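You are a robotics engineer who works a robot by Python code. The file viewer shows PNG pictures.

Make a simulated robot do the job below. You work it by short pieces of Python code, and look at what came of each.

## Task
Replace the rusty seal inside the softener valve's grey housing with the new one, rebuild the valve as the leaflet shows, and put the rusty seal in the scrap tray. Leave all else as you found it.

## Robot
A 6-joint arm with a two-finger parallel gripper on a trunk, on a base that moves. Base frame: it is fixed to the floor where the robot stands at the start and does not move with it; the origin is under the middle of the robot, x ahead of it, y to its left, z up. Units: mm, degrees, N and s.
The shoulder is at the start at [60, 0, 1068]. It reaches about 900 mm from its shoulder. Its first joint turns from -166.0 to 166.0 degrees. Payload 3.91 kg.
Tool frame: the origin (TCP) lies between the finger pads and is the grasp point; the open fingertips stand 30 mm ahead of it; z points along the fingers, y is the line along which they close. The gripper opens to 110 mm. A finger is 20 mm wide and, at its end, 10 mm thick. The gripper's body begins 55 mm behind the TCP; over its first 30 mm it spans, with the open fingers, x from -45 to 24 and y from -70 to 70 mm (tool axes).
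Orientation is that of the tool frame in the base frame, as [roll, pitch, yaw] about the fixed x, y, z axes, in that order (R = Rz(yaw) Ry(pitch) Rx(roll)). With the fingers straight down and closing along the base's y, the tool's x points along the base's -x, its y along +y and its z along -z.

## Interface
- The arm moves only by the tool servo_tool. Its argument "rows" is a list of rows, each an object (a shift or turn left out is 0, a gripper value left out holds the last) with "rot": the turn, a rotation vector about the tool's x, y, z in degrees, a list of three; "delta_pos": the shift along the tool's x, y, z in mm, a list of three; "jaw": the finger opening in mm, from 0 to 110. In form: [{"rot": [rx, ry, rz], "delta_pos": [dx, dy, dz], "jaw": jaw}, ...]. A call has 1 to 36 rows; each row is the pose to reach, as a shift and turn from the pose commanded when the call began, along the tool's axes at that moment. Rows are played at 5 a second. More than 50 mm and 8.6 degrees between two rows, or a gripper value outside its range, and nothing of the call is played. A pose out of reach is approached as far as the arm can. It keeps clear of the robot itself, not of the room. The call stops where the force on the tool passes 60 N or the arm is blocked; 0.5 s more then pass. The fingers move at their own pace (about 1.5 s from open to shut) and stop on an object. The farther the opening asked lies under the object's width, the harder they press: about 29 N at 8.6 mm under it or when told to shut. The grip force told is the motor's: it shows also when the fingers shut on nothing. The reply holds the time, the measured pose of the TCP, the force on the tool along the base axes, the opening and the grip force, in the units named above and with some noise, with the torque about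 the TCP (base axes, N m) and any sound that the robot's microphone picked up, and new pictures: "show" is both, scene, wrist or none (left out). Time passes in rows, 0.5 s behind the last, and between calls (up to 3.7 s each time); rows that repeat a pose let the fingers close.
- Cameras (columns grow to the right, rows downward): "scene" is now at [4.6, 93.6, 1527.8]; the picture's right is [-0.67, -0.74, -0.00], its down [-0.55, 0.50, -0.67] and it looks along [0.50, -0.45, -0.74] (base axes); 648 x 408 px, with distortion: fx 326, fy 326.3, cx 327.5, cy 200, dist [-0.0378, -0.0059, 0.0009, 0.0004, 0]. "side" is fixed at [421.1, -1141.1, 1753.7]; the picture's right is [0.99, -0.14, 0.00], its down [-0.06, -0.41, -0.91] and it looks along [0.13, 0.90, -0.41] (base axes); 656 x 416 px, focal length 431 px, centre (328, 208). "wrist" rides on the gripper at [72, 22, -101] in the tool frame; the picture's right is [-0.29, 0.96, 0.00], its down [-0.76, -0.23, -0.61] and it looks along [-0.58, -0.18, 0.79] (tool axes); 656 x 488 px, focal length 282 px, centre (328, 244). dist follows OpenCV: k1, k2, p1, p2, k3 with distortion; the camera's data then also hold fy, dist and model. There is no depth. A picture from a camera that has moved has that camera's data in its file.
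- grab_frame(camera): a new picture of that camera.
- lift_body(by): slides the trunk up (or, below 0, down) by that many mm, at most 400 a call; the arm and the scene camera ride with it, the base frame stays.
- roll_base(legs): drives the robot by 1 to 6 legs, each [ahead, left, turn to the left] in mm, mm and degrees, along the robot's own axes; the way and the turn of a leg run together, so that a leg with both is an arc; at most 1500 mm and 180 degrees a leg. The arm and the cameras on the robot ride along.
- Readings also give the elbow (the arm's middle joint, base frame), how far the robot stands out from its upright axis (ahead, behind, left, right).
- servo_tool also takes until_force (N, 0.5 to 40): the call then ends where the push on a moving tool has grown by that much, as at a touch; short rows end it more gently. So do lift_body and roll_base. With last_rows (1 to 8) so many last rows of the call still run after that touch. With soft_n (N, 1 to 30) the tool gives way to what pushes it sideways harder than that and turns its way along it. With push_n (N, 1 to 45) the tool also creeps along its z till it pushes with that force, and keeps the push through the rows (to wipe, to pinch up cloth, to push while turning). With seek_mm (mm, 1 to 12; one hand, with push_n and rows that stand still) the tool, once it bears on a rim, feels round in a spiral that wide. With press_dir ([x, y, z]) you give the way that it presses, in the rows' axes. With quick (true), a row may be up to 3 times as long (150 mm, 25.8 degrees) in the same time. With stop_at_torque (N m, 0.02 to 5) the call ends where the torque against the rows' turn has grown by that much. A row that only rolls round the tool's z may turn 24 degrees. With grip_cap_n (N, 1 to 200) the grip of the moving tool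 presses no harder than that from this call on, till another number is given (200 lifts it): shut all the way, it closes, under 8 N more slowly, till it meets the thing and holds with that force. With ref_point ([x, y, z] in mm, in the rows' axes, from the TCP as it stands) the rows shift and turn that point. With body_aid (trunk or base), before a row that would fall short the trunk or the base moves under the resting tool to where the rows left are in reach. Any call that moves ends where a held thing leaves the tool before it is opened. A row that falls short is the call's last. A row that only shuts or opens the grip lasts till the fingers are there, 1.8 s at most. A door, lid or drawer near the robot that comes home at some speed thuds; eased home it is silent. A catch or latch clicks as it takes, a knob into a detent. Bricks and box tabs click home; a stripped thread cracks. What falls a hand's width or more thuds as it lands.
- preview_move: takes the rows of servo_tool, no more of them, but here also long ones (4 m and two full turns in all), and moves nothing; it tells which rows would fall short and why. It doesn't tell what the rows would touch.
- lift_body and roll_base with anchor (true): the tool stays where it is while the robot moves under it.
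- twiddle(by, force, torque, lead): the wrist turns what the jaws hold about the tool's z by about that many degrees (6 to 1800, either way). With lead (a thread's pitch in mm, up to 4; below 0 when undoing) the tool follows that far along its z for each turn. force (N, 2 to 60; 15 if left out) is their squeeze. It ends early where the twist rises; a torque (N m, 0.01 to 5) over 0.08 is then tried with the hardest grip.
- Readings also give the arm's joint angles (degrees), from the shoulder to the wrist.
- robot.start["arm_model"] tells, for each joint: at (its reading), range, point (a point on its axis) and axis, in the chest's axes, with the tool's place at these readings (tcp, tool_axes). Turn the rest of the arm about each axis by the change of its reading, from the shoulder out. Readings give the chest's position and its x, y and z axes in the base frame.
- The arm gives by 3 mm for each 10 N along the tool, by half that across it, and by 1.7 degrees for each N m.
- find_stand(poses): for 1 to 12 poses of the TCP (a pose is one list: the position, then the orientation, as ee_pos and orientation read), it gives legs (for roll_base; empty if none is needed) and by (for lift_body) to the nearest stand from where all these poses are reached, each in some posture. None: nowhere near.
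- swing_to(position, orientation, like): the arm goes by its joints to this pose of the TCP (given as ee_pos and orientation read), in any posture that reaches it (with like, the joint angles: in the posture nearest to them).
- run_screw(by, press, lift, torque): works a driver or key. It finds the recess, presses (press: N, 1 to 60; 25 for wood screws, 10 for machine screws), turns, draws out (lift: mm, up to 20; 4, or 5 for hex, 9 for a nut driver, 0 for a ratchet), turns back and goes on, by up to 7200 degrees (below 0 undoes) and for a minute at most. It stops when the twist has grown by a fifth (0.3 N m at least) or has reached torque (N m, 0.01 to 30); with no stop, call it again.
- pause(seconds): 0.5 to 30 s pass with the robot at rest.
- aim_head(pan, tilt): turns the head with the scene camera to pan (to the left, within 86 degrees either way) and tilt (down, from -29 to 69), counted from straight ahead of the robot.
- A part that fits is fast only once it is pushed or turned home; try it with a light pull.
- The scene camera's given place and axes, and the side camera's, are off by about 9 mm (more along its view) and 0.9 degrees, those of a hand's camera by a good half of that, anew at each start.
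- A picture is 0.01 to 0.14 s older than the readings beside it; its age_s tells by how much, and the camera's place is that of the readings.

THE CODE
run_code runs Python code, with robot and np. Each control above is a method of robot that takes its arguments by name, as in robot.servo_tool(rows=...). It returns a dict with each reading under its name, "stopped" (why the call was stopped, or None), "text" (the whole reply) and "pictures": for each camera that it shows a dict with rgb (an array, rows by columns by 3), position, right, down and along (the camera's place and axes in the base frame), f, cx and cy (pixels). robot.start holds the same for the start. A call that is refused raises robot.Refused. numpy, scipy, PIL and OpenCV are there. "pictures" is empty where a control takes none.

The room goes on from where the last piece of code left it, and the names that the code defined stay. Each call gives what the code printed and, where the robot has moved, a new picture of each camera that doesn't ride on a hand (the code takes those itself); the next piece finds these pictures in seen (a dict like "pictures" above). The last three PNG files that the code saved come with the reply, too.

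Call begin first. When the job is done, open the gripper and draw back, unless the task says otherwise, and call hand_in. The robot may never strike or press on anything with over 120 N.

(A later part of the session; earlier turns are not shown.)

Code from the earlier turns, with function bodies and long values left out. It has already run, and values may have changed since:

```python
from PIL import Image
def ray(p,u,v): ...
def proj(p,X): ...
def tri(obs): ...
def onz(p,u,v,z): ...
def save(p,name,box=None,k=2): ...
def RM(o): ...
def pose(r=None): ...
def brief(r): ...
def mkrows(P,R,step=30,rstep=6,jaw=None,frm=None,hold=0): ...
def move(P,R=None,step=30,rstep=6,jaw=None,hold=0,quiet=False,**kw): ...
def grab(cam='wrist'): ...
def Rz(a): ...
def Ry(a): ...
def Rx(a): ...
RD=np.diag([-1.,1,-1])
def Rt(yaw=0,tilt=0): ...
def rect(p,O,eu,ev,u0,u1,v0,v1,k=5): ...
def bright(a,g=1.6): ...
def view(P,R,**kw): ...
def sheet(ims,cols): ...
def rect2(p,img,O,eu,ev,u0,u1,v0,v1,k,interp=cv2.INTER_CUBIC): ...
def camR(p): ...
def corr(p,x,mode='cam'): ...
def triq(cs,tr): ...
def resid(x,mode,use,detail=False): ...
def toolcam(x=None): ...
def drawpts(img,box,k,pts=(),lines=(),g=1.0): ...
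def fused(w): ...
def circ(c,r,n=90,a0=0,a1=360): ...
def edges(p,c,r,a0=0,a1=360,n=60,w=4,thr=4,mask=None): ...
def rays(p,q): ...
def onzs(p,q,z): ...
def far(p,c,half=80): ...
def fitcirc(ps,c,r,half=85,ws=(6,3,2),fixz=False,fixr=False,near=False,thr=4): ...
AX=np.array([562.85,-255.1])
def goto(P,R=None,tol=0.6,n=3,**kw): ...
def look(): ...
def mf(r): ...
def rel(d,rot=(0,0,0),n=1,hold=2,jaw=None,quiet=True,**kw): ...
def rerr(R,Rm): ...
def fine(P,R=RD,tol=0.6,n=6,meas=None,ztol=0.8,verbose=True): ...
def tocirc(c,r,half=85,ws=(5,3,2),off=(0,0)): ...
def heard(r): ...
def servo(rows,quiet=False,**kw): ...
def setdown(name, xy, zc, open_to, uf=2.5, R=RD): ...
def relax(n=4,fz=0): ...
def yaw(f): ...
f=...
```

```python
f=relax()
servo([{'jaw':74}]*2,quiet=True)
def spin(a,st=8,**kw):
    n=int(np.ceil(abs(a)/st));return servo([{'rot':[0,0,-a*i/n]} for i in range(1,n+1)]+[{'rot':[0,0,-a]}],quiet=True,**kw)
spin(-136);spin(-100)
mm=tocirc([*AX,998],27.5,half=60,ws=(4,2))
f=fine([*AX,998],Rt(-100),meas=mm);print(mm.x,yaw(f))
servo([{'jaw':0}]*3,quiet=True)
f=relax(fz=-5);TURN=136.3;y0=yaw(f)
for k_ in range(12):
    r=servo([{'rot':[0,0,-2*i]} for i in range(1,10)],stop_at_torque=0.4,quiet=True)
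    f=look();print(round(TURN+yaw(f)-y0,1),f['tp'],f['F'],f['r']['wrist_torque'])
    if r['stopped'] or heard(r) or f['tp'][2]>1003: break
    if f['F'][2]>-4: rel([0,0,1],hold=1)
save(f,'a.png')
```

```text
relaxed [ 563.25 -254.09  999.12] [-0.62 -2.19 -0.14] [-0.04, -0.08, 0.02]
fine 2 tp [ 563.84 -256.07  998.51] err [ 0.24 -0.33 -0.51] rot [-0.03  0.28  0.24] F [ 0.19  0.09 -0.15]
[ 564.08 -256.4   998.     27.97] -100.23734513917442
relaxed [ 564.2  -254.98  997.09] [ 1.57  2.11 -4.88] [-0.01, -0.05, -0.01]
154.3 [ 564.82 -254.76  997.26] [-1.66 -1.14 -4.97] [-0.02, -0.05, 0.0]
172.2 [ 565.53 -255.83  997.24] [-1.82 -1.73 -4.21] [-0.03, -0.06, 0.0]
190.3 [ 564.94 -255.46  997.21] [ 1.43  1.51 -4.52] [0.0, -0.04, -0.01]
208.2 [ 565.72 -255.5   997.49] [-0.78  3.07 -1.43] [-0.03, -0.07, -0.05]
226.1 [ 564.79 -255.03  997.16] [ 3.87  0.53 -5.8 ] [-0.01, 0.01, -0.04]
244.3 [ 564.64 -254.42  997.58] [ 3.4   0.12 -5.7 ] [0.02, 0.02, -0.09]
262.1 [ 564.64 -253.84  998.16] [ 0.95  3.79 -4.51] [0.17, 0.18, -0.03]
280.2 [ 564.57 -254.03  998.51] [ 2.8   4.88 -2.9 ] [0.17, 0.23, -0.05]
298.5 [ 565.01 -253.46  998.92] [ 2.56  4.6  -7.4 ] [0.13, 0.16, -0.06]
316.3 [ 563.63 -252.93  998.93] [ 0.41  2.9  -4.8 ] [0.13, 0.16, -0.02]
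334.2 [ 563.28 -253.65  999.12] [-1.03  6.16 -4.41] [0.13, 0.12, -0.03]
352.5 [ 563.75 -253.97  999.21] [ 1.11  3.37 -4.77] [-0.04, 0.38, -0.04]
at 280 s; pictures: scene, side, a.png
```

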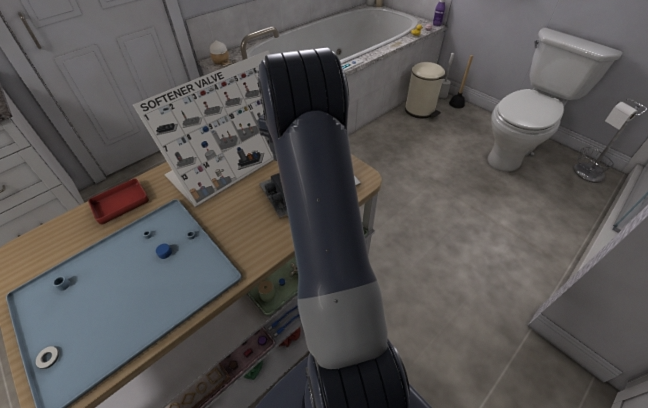

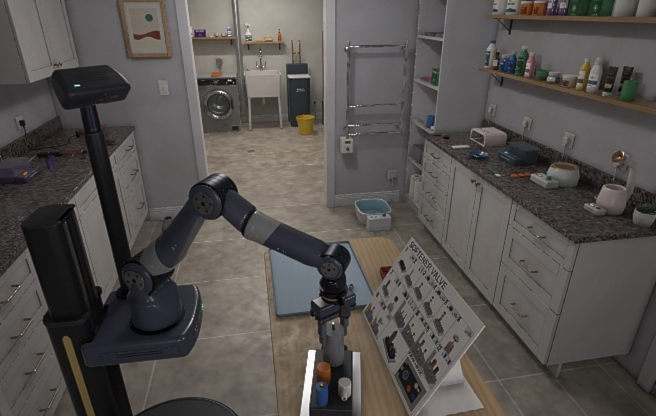

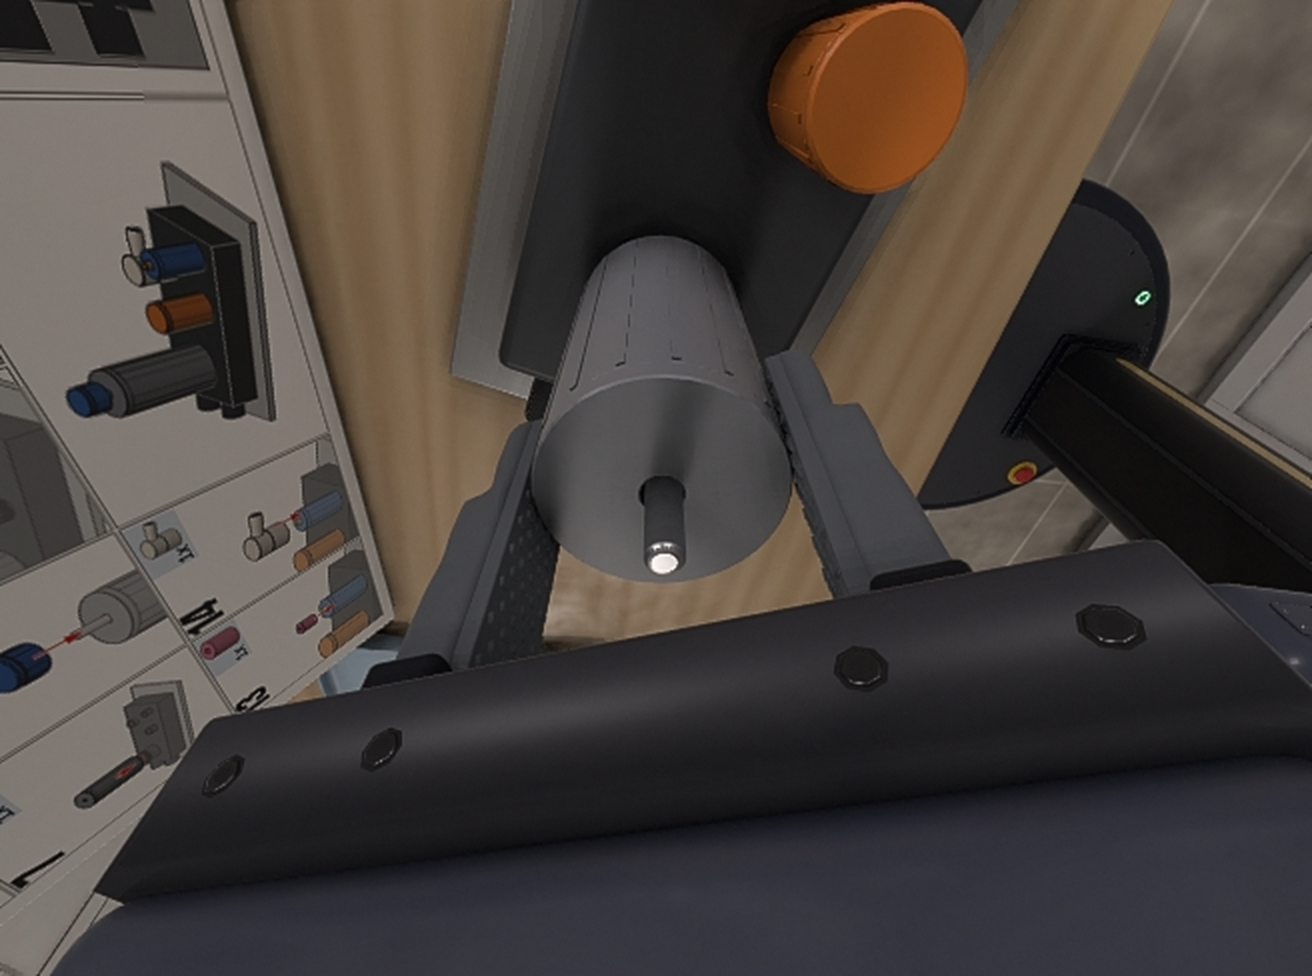

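```python
TURN=TURN+yaw(f)-y0
f=relax()
servo([{'jaw':74}]*2,quiet=True)
a=-100-yaw(f);spin(a/2);spin(a/2)
mm=tocirc([*AX,1000],27.5,half=60,ws=(4,2))
f=fine([*AX,1000],Rt(-100),meas=mm);print(mm.x,yaw(f))
servo([{'jaw':0}]*3,quiet=True)
f=relax(fz=-5);y0=yaw(f);z0=f['tp'][2]
for k_ in range(12):
    r=servo([{'rot':[0,0,-2*i]} for i in range(1,10)],stop_at_torque=0.4,quiet=True)
    f=look();print(round(TURN+yaw(f)-y0,1),f['tp'],f['F'],f['r']['wrist_torque'])
    if r['stopped'] or heard(r) or f['tp'][2]>z0+4: break
    if f['F'][2]>-4: rel([0,0,1],hold=1)
save(f,'a.png')
```

```text
relaxed [ 563.78 -253.95  999.19] [-1.82  0.69  0.37] [-0.06, 0.39, 0.02]
fine 1 tp [ 564.18 -254.67  999.43] err [ 0.02 -0.15  0.57] rot [0.04 0.29 0.12] F [0.03 0.12 0.05]
[ 564.2  -254.82 1000.     27.46] -100.11710712698287
relaxed [ 563.54 -254.42 1001.32] [ 1.64  0.24 -5.64] [-0.01, -0.09, 0.0]
370.5 [ 563.61 -254.6  1001.16] [-2.49 -1.69 -6.09] [0.02, -0.08, -0.04]
388.6 [ 563.69 -253.95 1001.84] [ 0.41  0.87 -5.75] [-0.01, -0.06, -0.02]
406.5 [ 563.94 -254.38 1001.56] [-1.67  2.96 -4.45] [-0.07, -0.05, -0.06]
424.4 [ 563.88 -254.83 1001.81] [-1.57 -1.47 -3.22] [-0.06, -0.05, 0.0]
442.6 [ 564.16 -254.57 1002.22] [-3.29  1.41 -7.63] [0.1, 0.06, -0.07]
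460.4 [ 563.61 -254.5  1002.12] [ 0.18 -2.82 -5.8 ] [0.0, -0.04, -0.05]
478.6 [ 564.08 -254.49 1002.37] [-1.83 -0.09 -5.94] [-0.03, -0.05, 0.03]
496.3 [ 564.25 -254.89 1002.28] [ 0.45  1.3  -3.1 ] [0.0, -0.02, 0.0]
514.5 [ 564.05 -253.82 1002.75] [ 3.83 -0.16 -8.99] [0.0, -0.04, -0.04]
532.6 [ 563.71 -254.45 1002.83] [-4.93  1.18 -6.13] [-0.02, -0.07, -0.06]
550.5 [ 563.79 -254.46 1002.68] [-1.98 -0.84 -8.52] [-0.04, -0.04, -0.02]
568.2 [ 564.02 -254.65 1002.67] [-1.48 -0.25 -6.  ] [0.01, -0.01, -0.02]
at 331 s; pictures: scene, side, a.png
```

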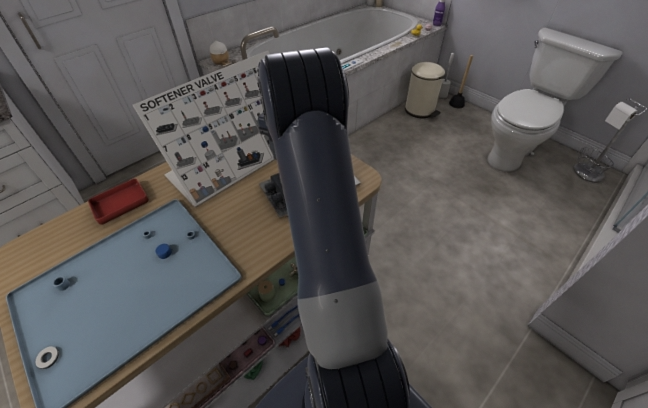

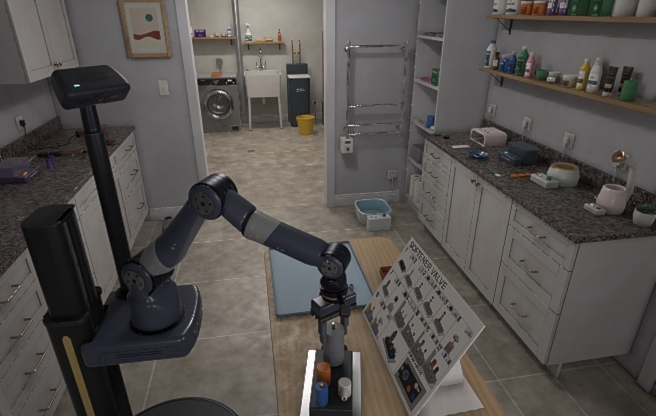

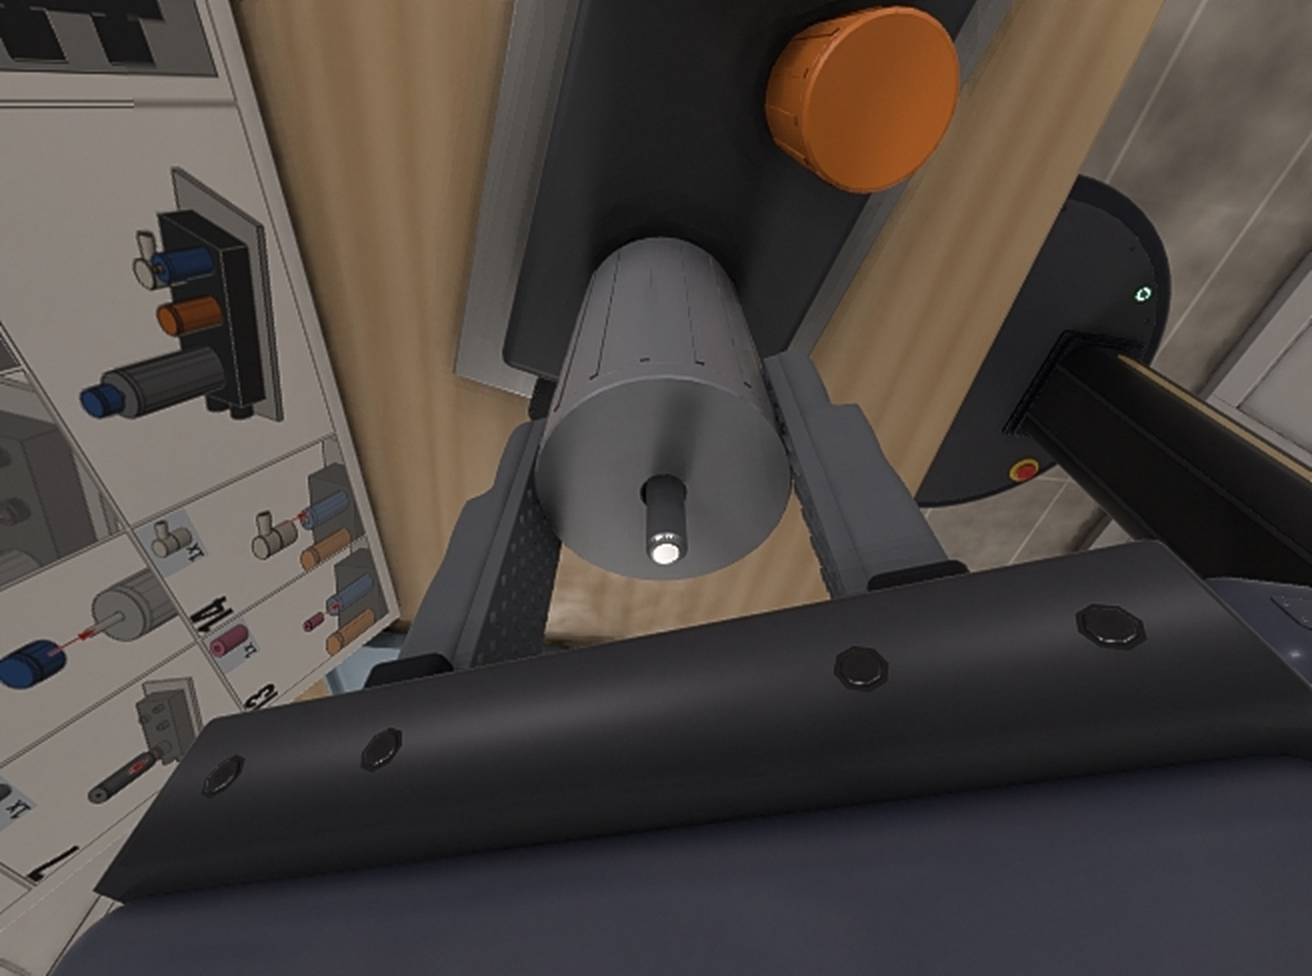

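```python
def unscrew_stroke(zt):
    global TURN,y0,f
    TURN=TURN+yaw(f)-y0
    f=relax()
    servo([{'jaw':74}]*2,quiet=True)
    a=-100-yaw(f);spin(a/2);spin(a/2)
    mm=tocirc([*AX,zt],27.5,half=60,ws=(4,2))
    f=fine([*AX,zt],Rt(-100),meas=mm);print(mm.x,yaw(f))
    servo([{'jaw':0}]*3,quiet=True)
    f=relax(fz=-5);y0=yaw(f);z0=f['tp'][2]
    for k_ in range(12):
        r=servo([{'rot':[0,0,-2*i]} for i in range(1,10)],stop_at_torque=0.4,quiet=True)
        f=look();print(round(TURN+yaw(f)-y0,1),f['tp'],f['F'],f['r']['wrist_torque'])
        if r['stopped'] or heard(r) or f['tp'][2]>z0+4: break
        if f['F'][2]>-4: rel([0,0,1],hold=1)
unscrew_stroke(1001.5)
save(f,'a.png')
```

```text
relaxed [ 563.91 -254.65 1002.72] [ 4.45 -1.12 -2.58] [0.01, -0.01, -0.01]
fine 1 tp [ 564.56 -255.67 1001.78] err [ 0.2   0.37 -0.28] rot [-0.01 -0.12 -0.02] F [ 0.11  0.06 -0.26]
[ 564.76 -255.3  1001.5    27.66] -99.9796151209636
relaxed [ 564.78 -255.18 1001.45] [ 1.59  1.84 -6.12] [-0.01, -0.05, 0.01]
586.3 [ 564.65 -255.53 1002.43] [ 1.48 -2.61 -5.87] [0.05, -0.05, -0.04]
604.2 [ 564.84 -255.28 1002.47] [ 2.91 -1.76 -5.57] [0.01, -0.03, -0.04]
622.2 [ 565.42 -254.87 1002.11] [-1.2  -0.58 -5.51] [-0.05, -0.07, -0.04]
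640.2 [ 565.07 -254.58 1002.78] [ 5.53  0.48 -6.18] [-0.03, 0.05, -0.07]
658.1 [ 564.3  -255.44 1003.15] [ 6.15  0.93 -4.07] [-0.03, 0.03, -0.05]
676.1 [ 564.97 -254.2  1002.84] [ 4.62  1.63 -3.8 ] [0.13, 0.17, -0.06]
694.2 [ 564.63 -254.   1002.89] [ 7.58  2.41 -6.47] [-0.02, 0.12, -0.02]
712.1 [ 564.66 -253.47 1003.69] [ 4.4  1.7 -5.6] [0.16, 0.22, -0.05]
730.1 [ 565.28 -253.73 1003.61] [ 1.52  3.03 -5.61] [0.13, 0.13, -0.06]
748.3 [ 565.09 -253.45 1004.23] [ 3.28  4.78 -3.2 ] [0.12, 0.21, -0.05]
766.0 [ 563.11 -253.06 1003.44] [ 0.56  4.05 -5.92] [-0.05, -0.06, -0.02]
784.0 [ 562.52 -252.8  1003.74] [-1.07  2.18 -7.26] [0.13, 0.13, -0.05]
at 383 s; pictures: scene, side, a.png
```

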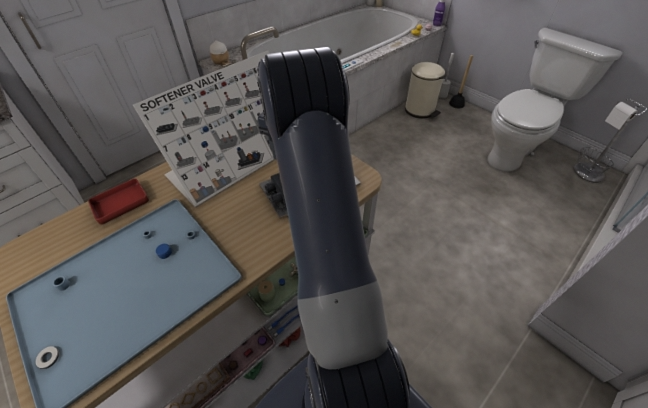

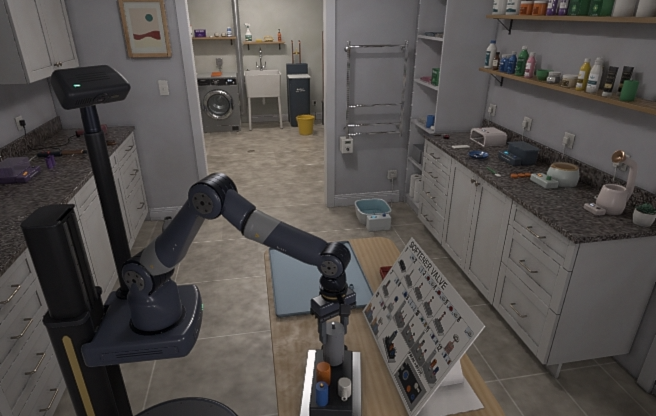

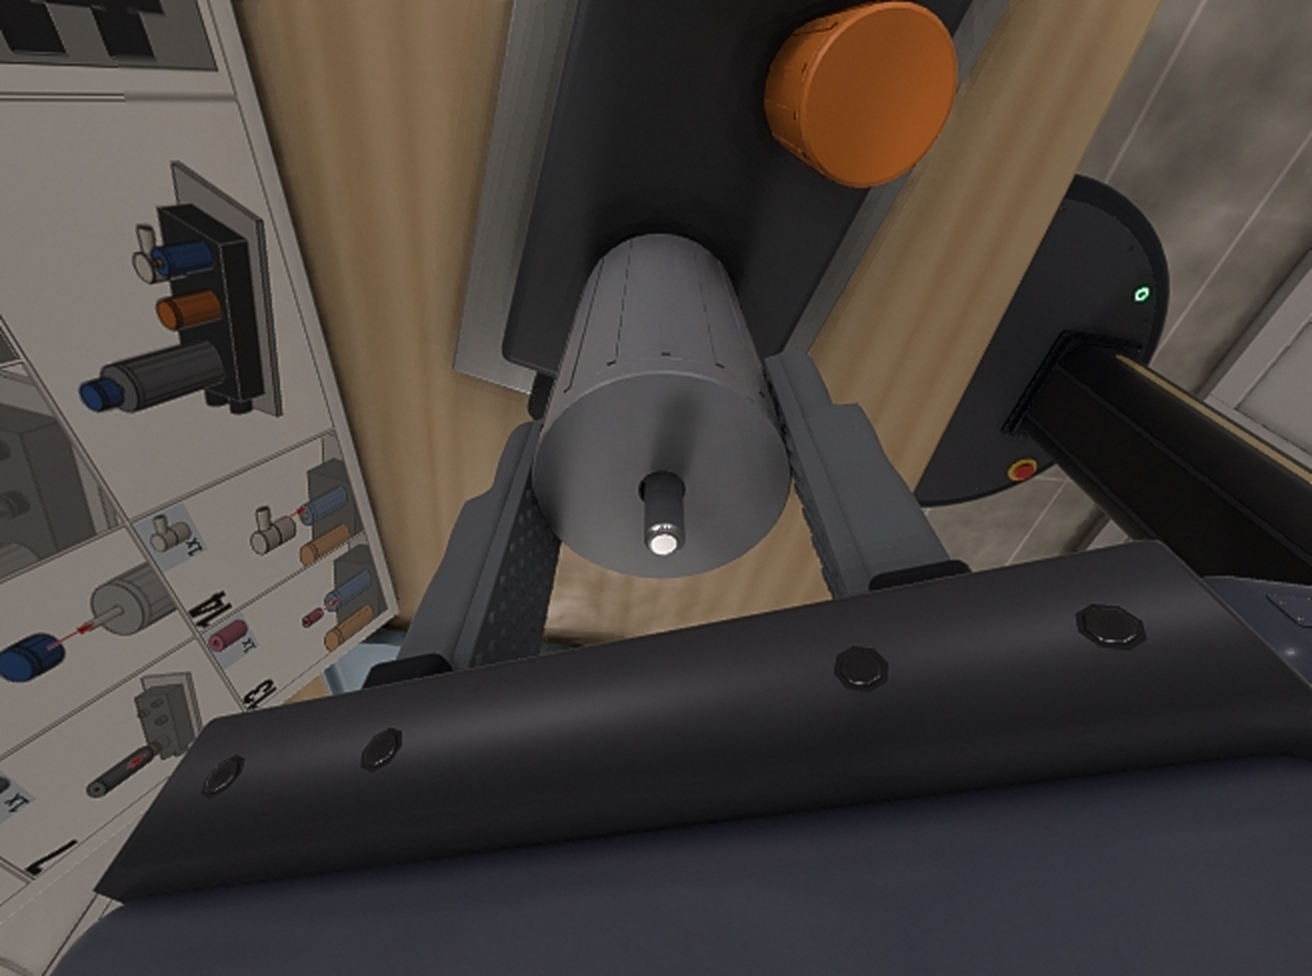

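```python
unscrew_stroke(1003.5)
save(f,'a.png')
```

```text
relaxed [ 562.62 -252.93 1003.94] [ 0.98 -1.97  2.22] [0.11, 0.15, 0.04]
fine 5 tp [ 564.75 -255.93 1003.44] err [-0.35  0.36  0.06] rot [-0.01  0.12 -0.27] F [-0.23  0.14 -0.42]
[ 564.4  -255.57 1003.5    28.07] -99.73355547900725
relaxed [ 563.97 -255.69 1003.01] [ 0.54  1.34 -6.28] [-0.03, -0.05, 0.01]
801.8 [ 564.87 -254.78 1003.15] [ 0.94  0.15 -6.38] [-0.04, 0.0, -0.02]
819.8 [ 564.37 -254.75 1003.29] [ 5.76  0.73 -3.38] [-0.01, 0.04, -0.04]
838.0 [ 564.09 -255.02 1003.12] [ 1.63  1.66 -6.05] [-0.01, -0.03, -0.02]
855.7 [ 564.31 -255.54 1003.33] [ 4.81 -0.29 -6.97] [0.0, 0.0, -0.02]
874.0 [ 564.85 -254.48 1003.07] [ 6.53  1.93 -6.87] [-0.03, 0.08, -0.01]
891.9 [ 565.51 -254.23 1004.07] [ 4.2   2.96 -6.6 ] [-0.02, -0.02, -0.05]
909.6 [ 564.61 -254.   1003.35] [ 3.62  3.4  -6.37] [-0.01, 0.02, -0.04]
927.8 [ 564.03 -253.94 1004.2 ] [ 3.67  3.42 -6.35] [0.0, -0.03, -0.05]
946.0 [ 563.72 -253.64 1003.81] [ 2.87  6.69 -6.51] [-0.05, -0.04, -0.05]
963.9 [ 563.71 -253.77 1004.6 ] [ 2.41  6.45 -4.19] [-0.05, 0.02, -0.05]
981.9 [ 563.73 -253.23 1004.92] [ 3.43  3.14 -3.95] [-0.02, -0.07, -0.03]
999.8 [ 564.22 -253.49 1004.4 ] [ 1.04  4.78 -5.97] [-0.02, -0.09, -0.04]
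at 438 s; pictures: scene, side, a.png
```

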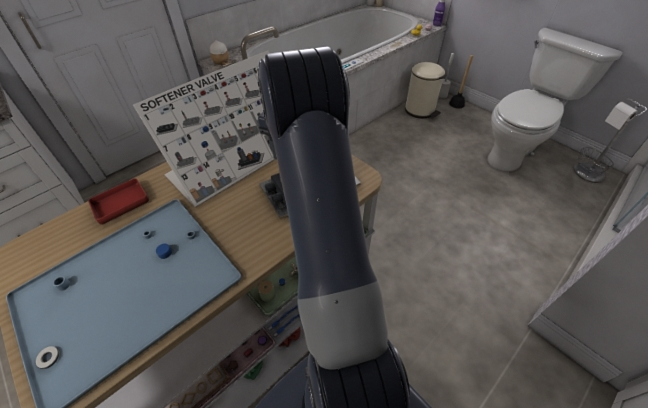

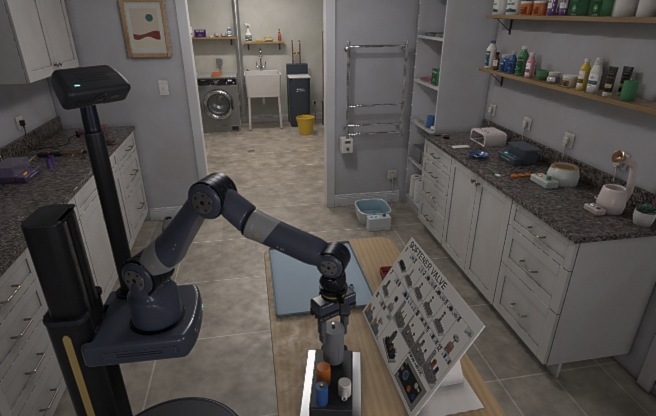

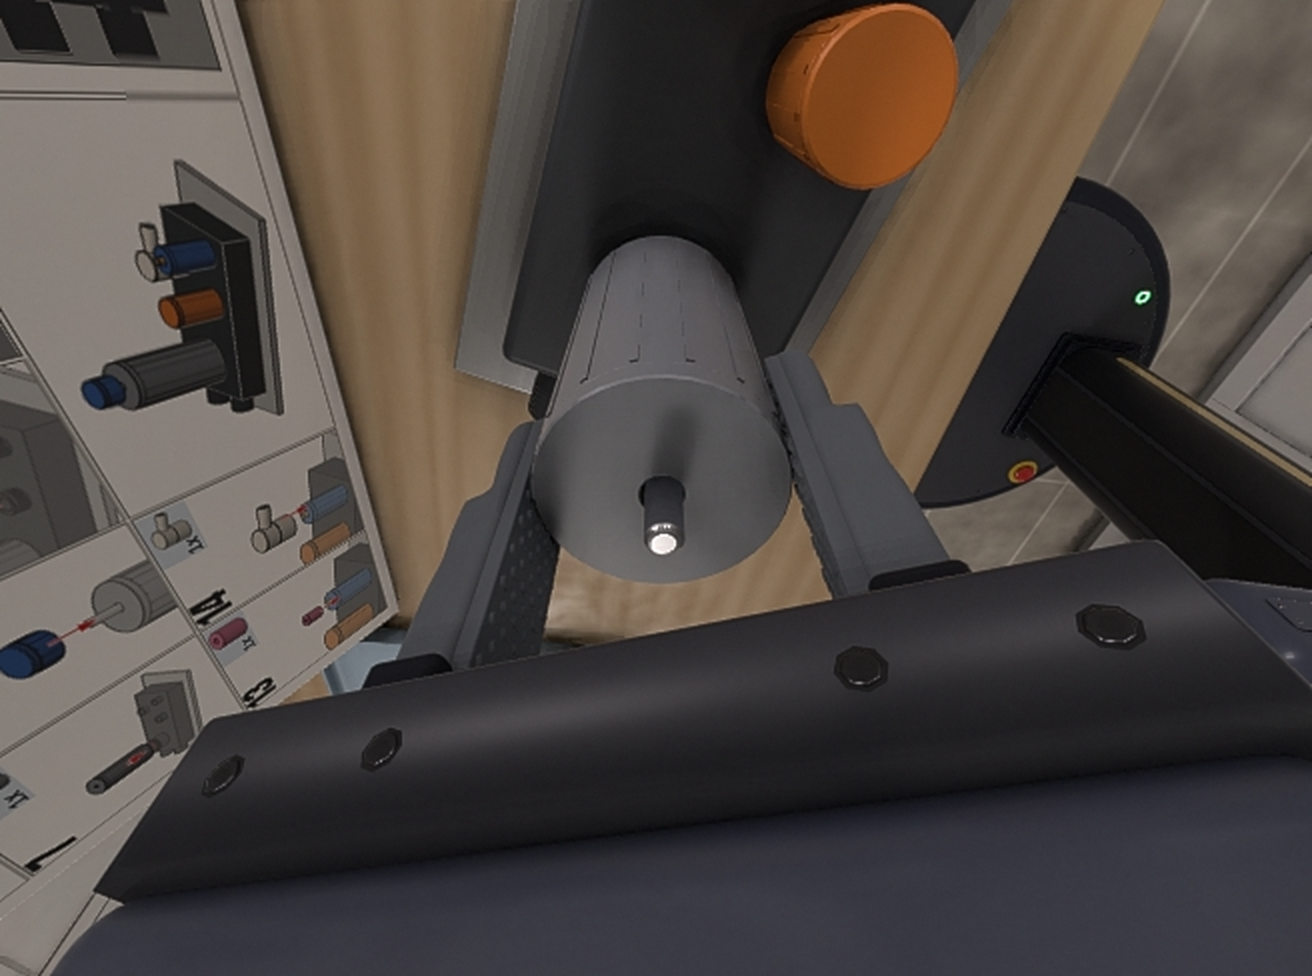

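```python
unscrew_stroke(1005.3)
save(f,'a.png')
```

```text
relaxed [ 564.14 -253.46 1004.38] [ 6.17  1.22 -0.68] [0.0, -0.03, 0.02]
fine 6 tp [ 562.95 -257.66 1003.86] err [1.28 1.83 1.44] rot [-0.    0.17  0.02] F [ 0.21  0.16 -0.1 ]
[ 564.22 -255.83 1005.3    27.6 ] -100.02340040964623
relaxed [ 563.49 -257.35 1004.68] [-1.48  3.25 -4.51] [-0.03, -0.02, 0.01]
1018.0 [ 564.95 -256.63 1004.91] [-1.04  3.78 -3.89] [0.03, -0.08, -0.08]
1035.8 [ 564.96 -257.25 1005.06] [ 4.59 -0.39 -9.39] [-0.03, -0.01, -0.04]
1053.7 [ 565.21 -256.36 1005.88] [ 5.64  4.51 -7.25] [0.1, -0.06, -0.08]
1071.8 [ 565.98 -254.67 1004.89] [ 3.78  3.88 -6.81] [0.01, -0.05, -0.05]
1089.7 [ 565.04 -256.03 1007.04] [ 0.58  1.34 -0.71] [0.19, -0.08, -0.03]
1107.9 [ 563.78 -256.04 1007.56] [ 0.83  2.4  -0.99] [0.2, -0.05, 0.01]
1125.8 [ 562.56 -257.55 1008.94] [ 0.33  1.15 -0.9 ] [0.08, -0.01, -0.02]
at 484 s; pictures: scene, side, a.png
```

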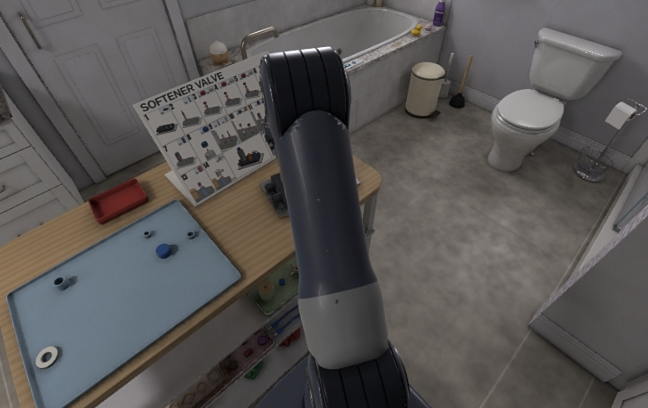

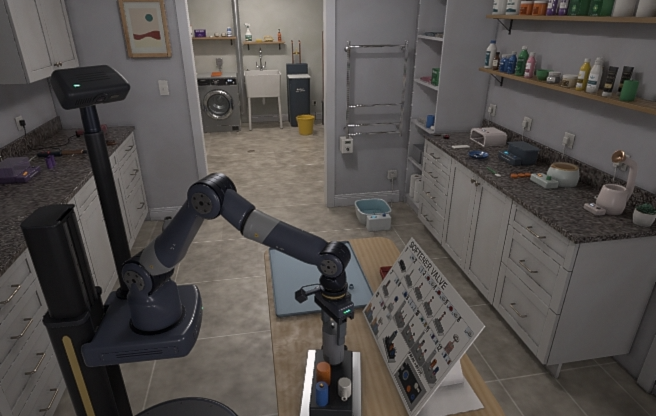

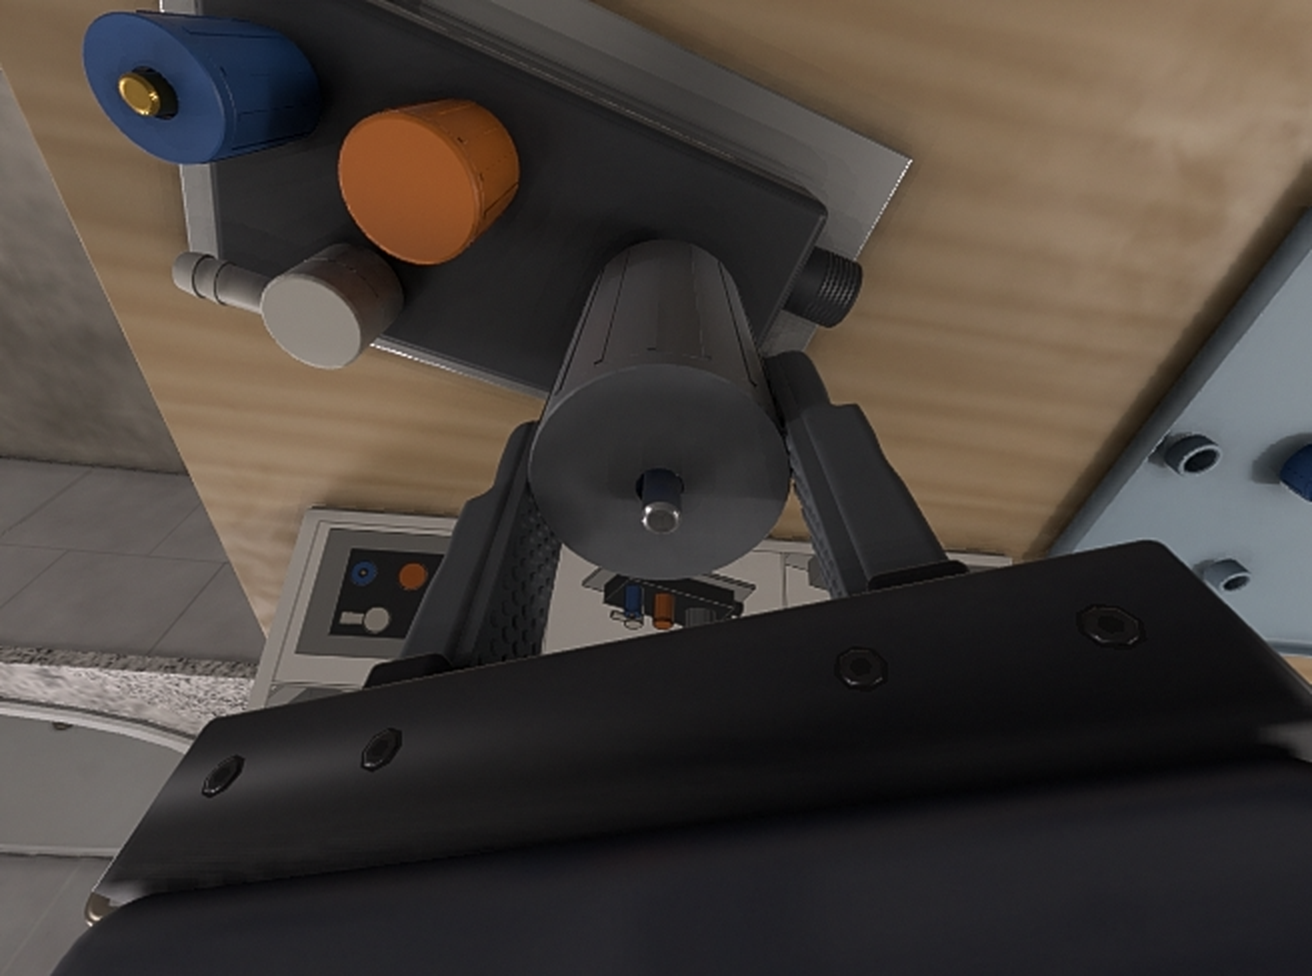

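```python
TURN=TURN+yaw(f)-y0;print(TURN)
rel([1,1.5,0],hold=1)
r=servo([{'delta_pos':[0,0,0.7*i]} for i in range(1,12)],until_force=2.5,quiet=True)
f=look();print(f['tp'],f['F'])
servo([{'jaw':74}]*2,quiet=True)
spin(-yaw(f))
mm=tocirc([*AX,1006],27.5,half=60,ws=(4,2))
f=fine([*AX,1004],RD,meas=mm,tol=0.5,n=8);print(mm.x,yaw(f));HG2=f
servo([{'jaw':0}]*3,quiet=True)
f=look();HG3=f;print(f['tp'],f['F'],f['r']['wrist_torque'],f['r']['opening'])
Image.fromarray(sheet([drawpts(q['rgb'],(210,90,450,320),3,lines=[proj(q,circ(mm.x[:3],mm.x[3])),proj(q,circ([*mm.x[:2],mm.x[2]-104],mm.x[3]))],g=1.3) for i,q in enumerate((HG2,HG3))],2)).save('a.png')
```

```text
1125.7536436275373
t 486.6 pos [565.3, -256.1, 1006.9] ori [179.9, 0.2, -154.2] F [-0.3, 0.2, -0.7] T [0.01, 0.02, 0.0] open 53.9 grip 28.2 stop stopped in row 9: the force on the tool changed by as much as was asked; the commanded pose now lies on the row's line, as far along as the tool got
    ["joints allow a turn about the tool's z of: [220.0, -120.0]", "stopped in row 9: the force on the tool changed by as much as was asked; the commanded pose now lies on the row's line, as far along as the tool got"]
[ 565.57 -254.97 1005.88] [-0.13  0.38 -0.42]
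fine 8 tp [ 565.9  -255.44 1002.95] err [-0.88  0.86  1.05] rot [-0.11  0.1   0.05] F [ 0.08  0.26 -0.18]
[ 565.02 -254.59 1006.     27.6 ] -0.04833686527703553
[ 565.93 -254.04 1003.25] [-0.11  0.09 -0.53] [0.03, -0.03, -0.04] 54.1
at 501 s; pictures: scene, side, a.png
```

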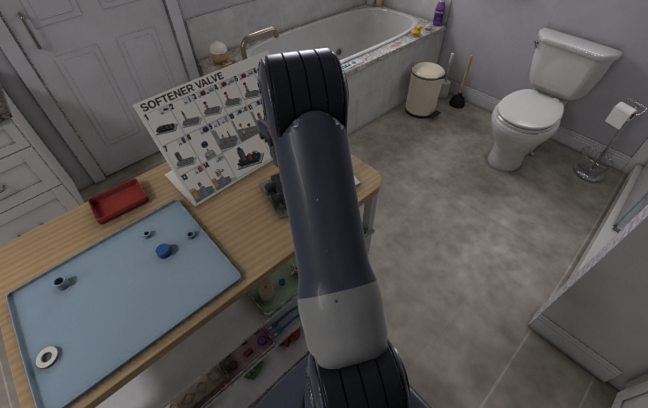

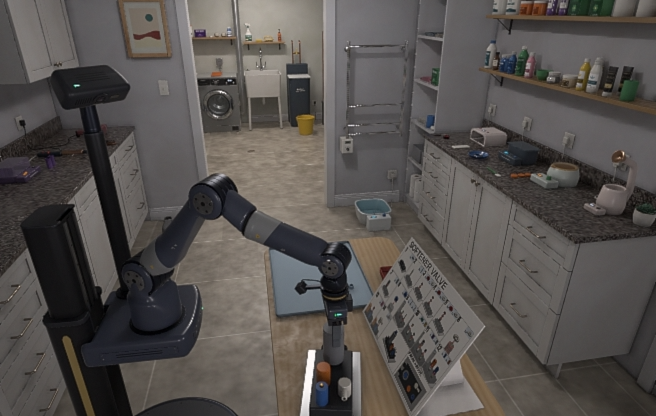

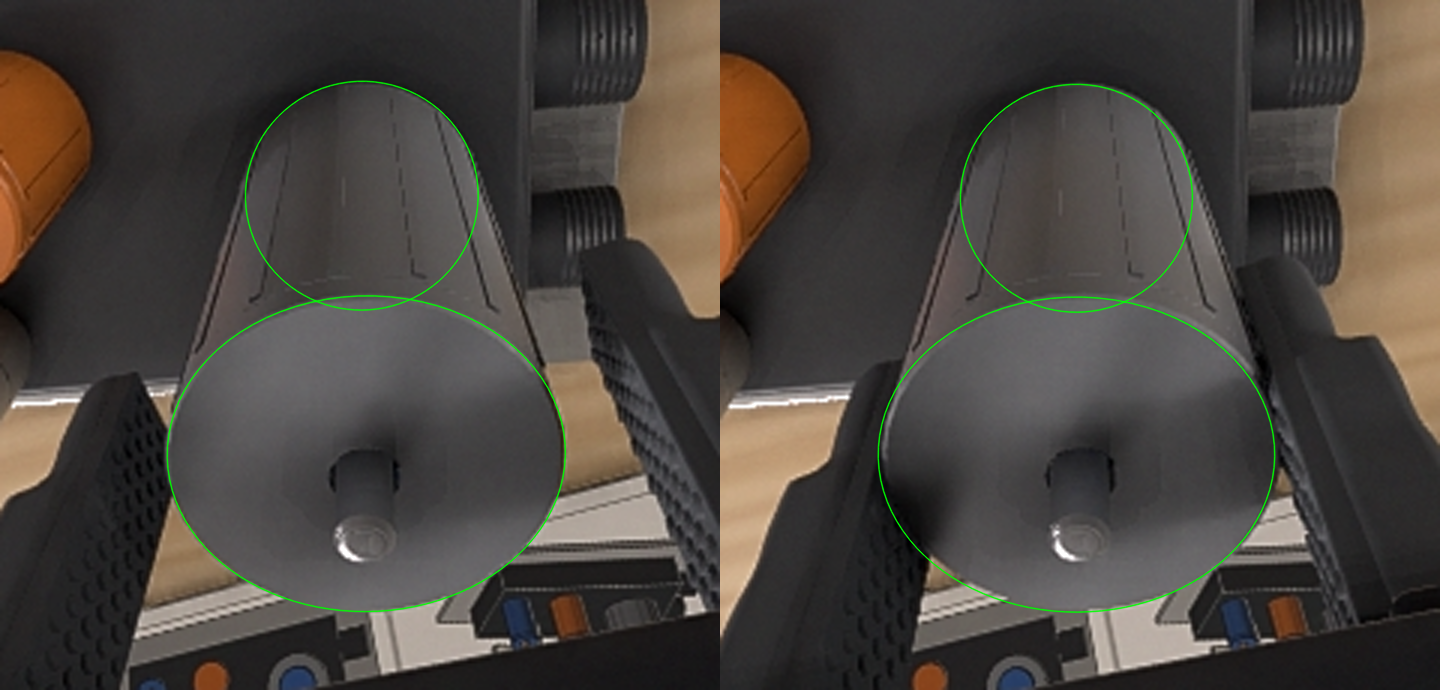

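```python
HX=np.array([565.0,-254.6]);LOG=[]
for k_ in range(14):
    e=np.clip((HX-f['tp'][:2])*0.4,-0.7,0.7)
    r=rel([*e,10],n=4,hold=0,until_force=4)
    f=look();LOG.append(f);print(f['tp'],f['F'],f['r']['wrist_torque'])
    if r['stopped'] or np.abs(f['F']).max()>4: break
save(f,'a.png');save(grab('side'),'b.png',(280,230,400,400),6)
```

```text
[ 565.2  -256.07 1013.17] [-0.04  1.26 -1.17] [0.08, 0.03, 0.03]
[ 565.   -255.82 1024.02] [ 0.33  0.27 -0.95] [0.02, 0.03, 0.01]
[ 564.26 -253.76 1033.2 ] [ 0.03 -0.31 -0.93] [0.02, -0.01, 0.01]
[ 566.2  -256.75 1042.46] [ 0.12 -0.55 -1.22] [0.01, 0.0, -0.01]
[ 564.47 -255.95 1053.24] [ 0.3  -0.05 -1.09] [0.02, -0.03, 0.02]
[ 564.81 -253.71 1064.65] [-0.13 -0.04 -1.15] [-0.01, 0.04, -0.01]
[ 565.79 -254.11 1074.04] [ 0.12  0.13 -1.19] [0.0, 0.02, -0.02]
[ 563.94 -254.81 1085.1 ] [ 0.09  0.06 -1.03] [-0.01, -0.01, 0.0]
[ 566.24 -254.   1093.96] [ 0.31 -0.09 -0.74] [-0.03, 0.0, -0.03]
[ 566.37 -254.23 1103.52] [-0.14  0.2  -0.87] [0.0, 0.01, 0.0]
[ 564.22 -255.23 1113.38] [-0.02  0.13 -1.05] [-0.02, 0.02, 0.03]
[ 564.11 -253.69 1123.56] [-0.07 -0.06 -0.85] [0.02, 0.01, 0.0]
[ 563.71 -254.32 1133.67] [ 0.1  -0.09 -0.9 ] [-0.02, 0.01, -0.04]
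[ 565.03 -253.01 1144.08] [ 0.08 -0.06 -1.19] [-0.02, 0.0, -0.03]
at 525 s; pictures: scene, side, a.png, b.png
```

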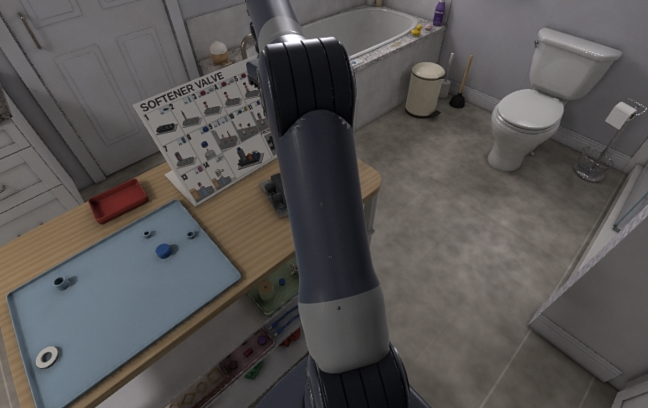

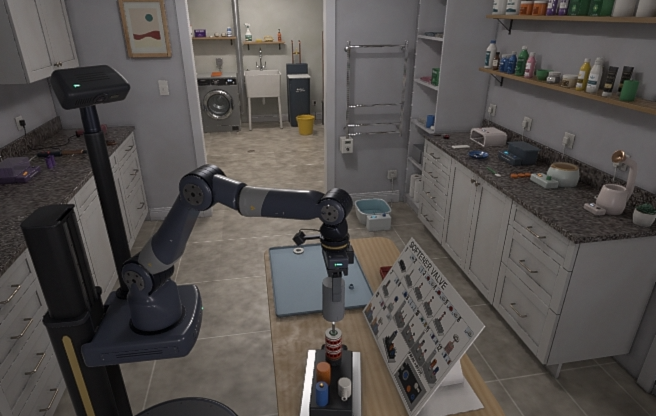

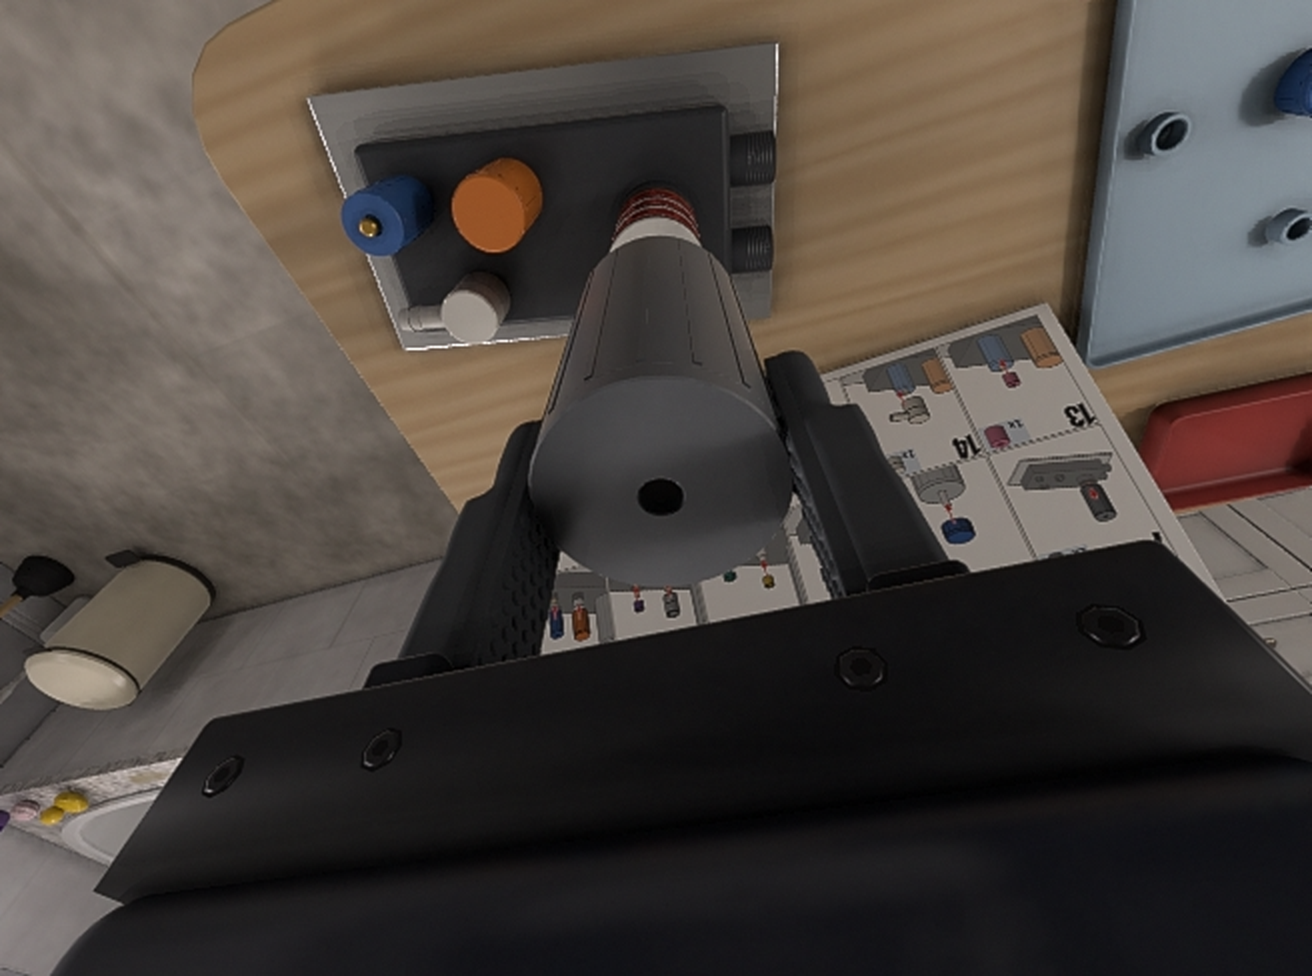

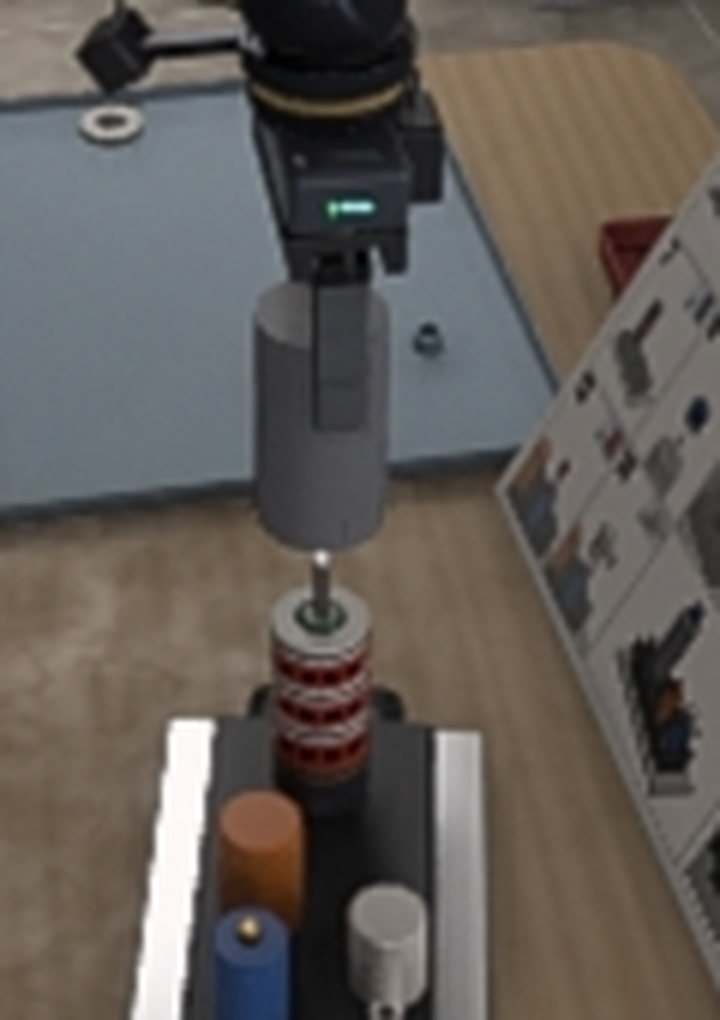

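```python
HL=LOG
r=move([560,-120,1148],RD,quiet=True,step=20)
r=move([600,120,1070],RD,quiet=True,step=25)
r=move([650,240,1020],RD,quiet=True,step=25,hold=3)
r=move([650,240,972],RD,quiet=True,step=12,hold=3)
g=setdown('housing',[650,240],955,78)
r=rel([0,0,70],n=7,hold=0)
r=move([520,100,1080],RD,quiet=True,jaw=110)
r=move([450,-150,1090],Rt(-20,30),quiet=True,hold=3)
r=move([478,-205,1025],Rt(-27,42),quiet=True,hold=3)
SV1=look();print(SV1['tp'],SV1['r']['joint angles'])
q=proj(SV1,[565,-254.6,955])[0].astype(int)
Image.fromarray(np.ascontiguousarray(drawpts(SV1['rgb'],(q[0]-90,max(0,q[1]-110),q[0]+90,q[1]+110),6,g=1.5)[::-1,::-1])).save('a.png')
```

```text
fine 1 tp [650.18 238.83 962.63] err [-0.18  1.17  0.37] rot [ 0.09 -0.26  0.13] F [-0.42  0.14 -0.81]
t 538.8 pos [650.7, 238.6, 952.5] ori [-179.9, -0.3, 179.9] F [-0.6, 0.5, 1.0] T [0.01, -0.01, -0.01] open 54.1 grip 28.9 stop stopped in row 12: the force on the tool changed by as much as was asked; the commanded pose now lies on the row's line, as far along as the tool got
    ["joints allow a turn about the tool's z of: [150.0, -190.0]", "stopped in row 12: the force on the tool changed by as much as was asked; the commanded pose now lies on the row's line, as far along as the tool got"]
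down [650.47 238.8  952.49] [-0.24 -0.4   0.64]
[ 479.92 -206.81 1029.56] [26.2, 19.5, 0.0, 110.7, 0.2, 7.8, 0.5]
at 550 s; pictures: scene, side, a.png
```

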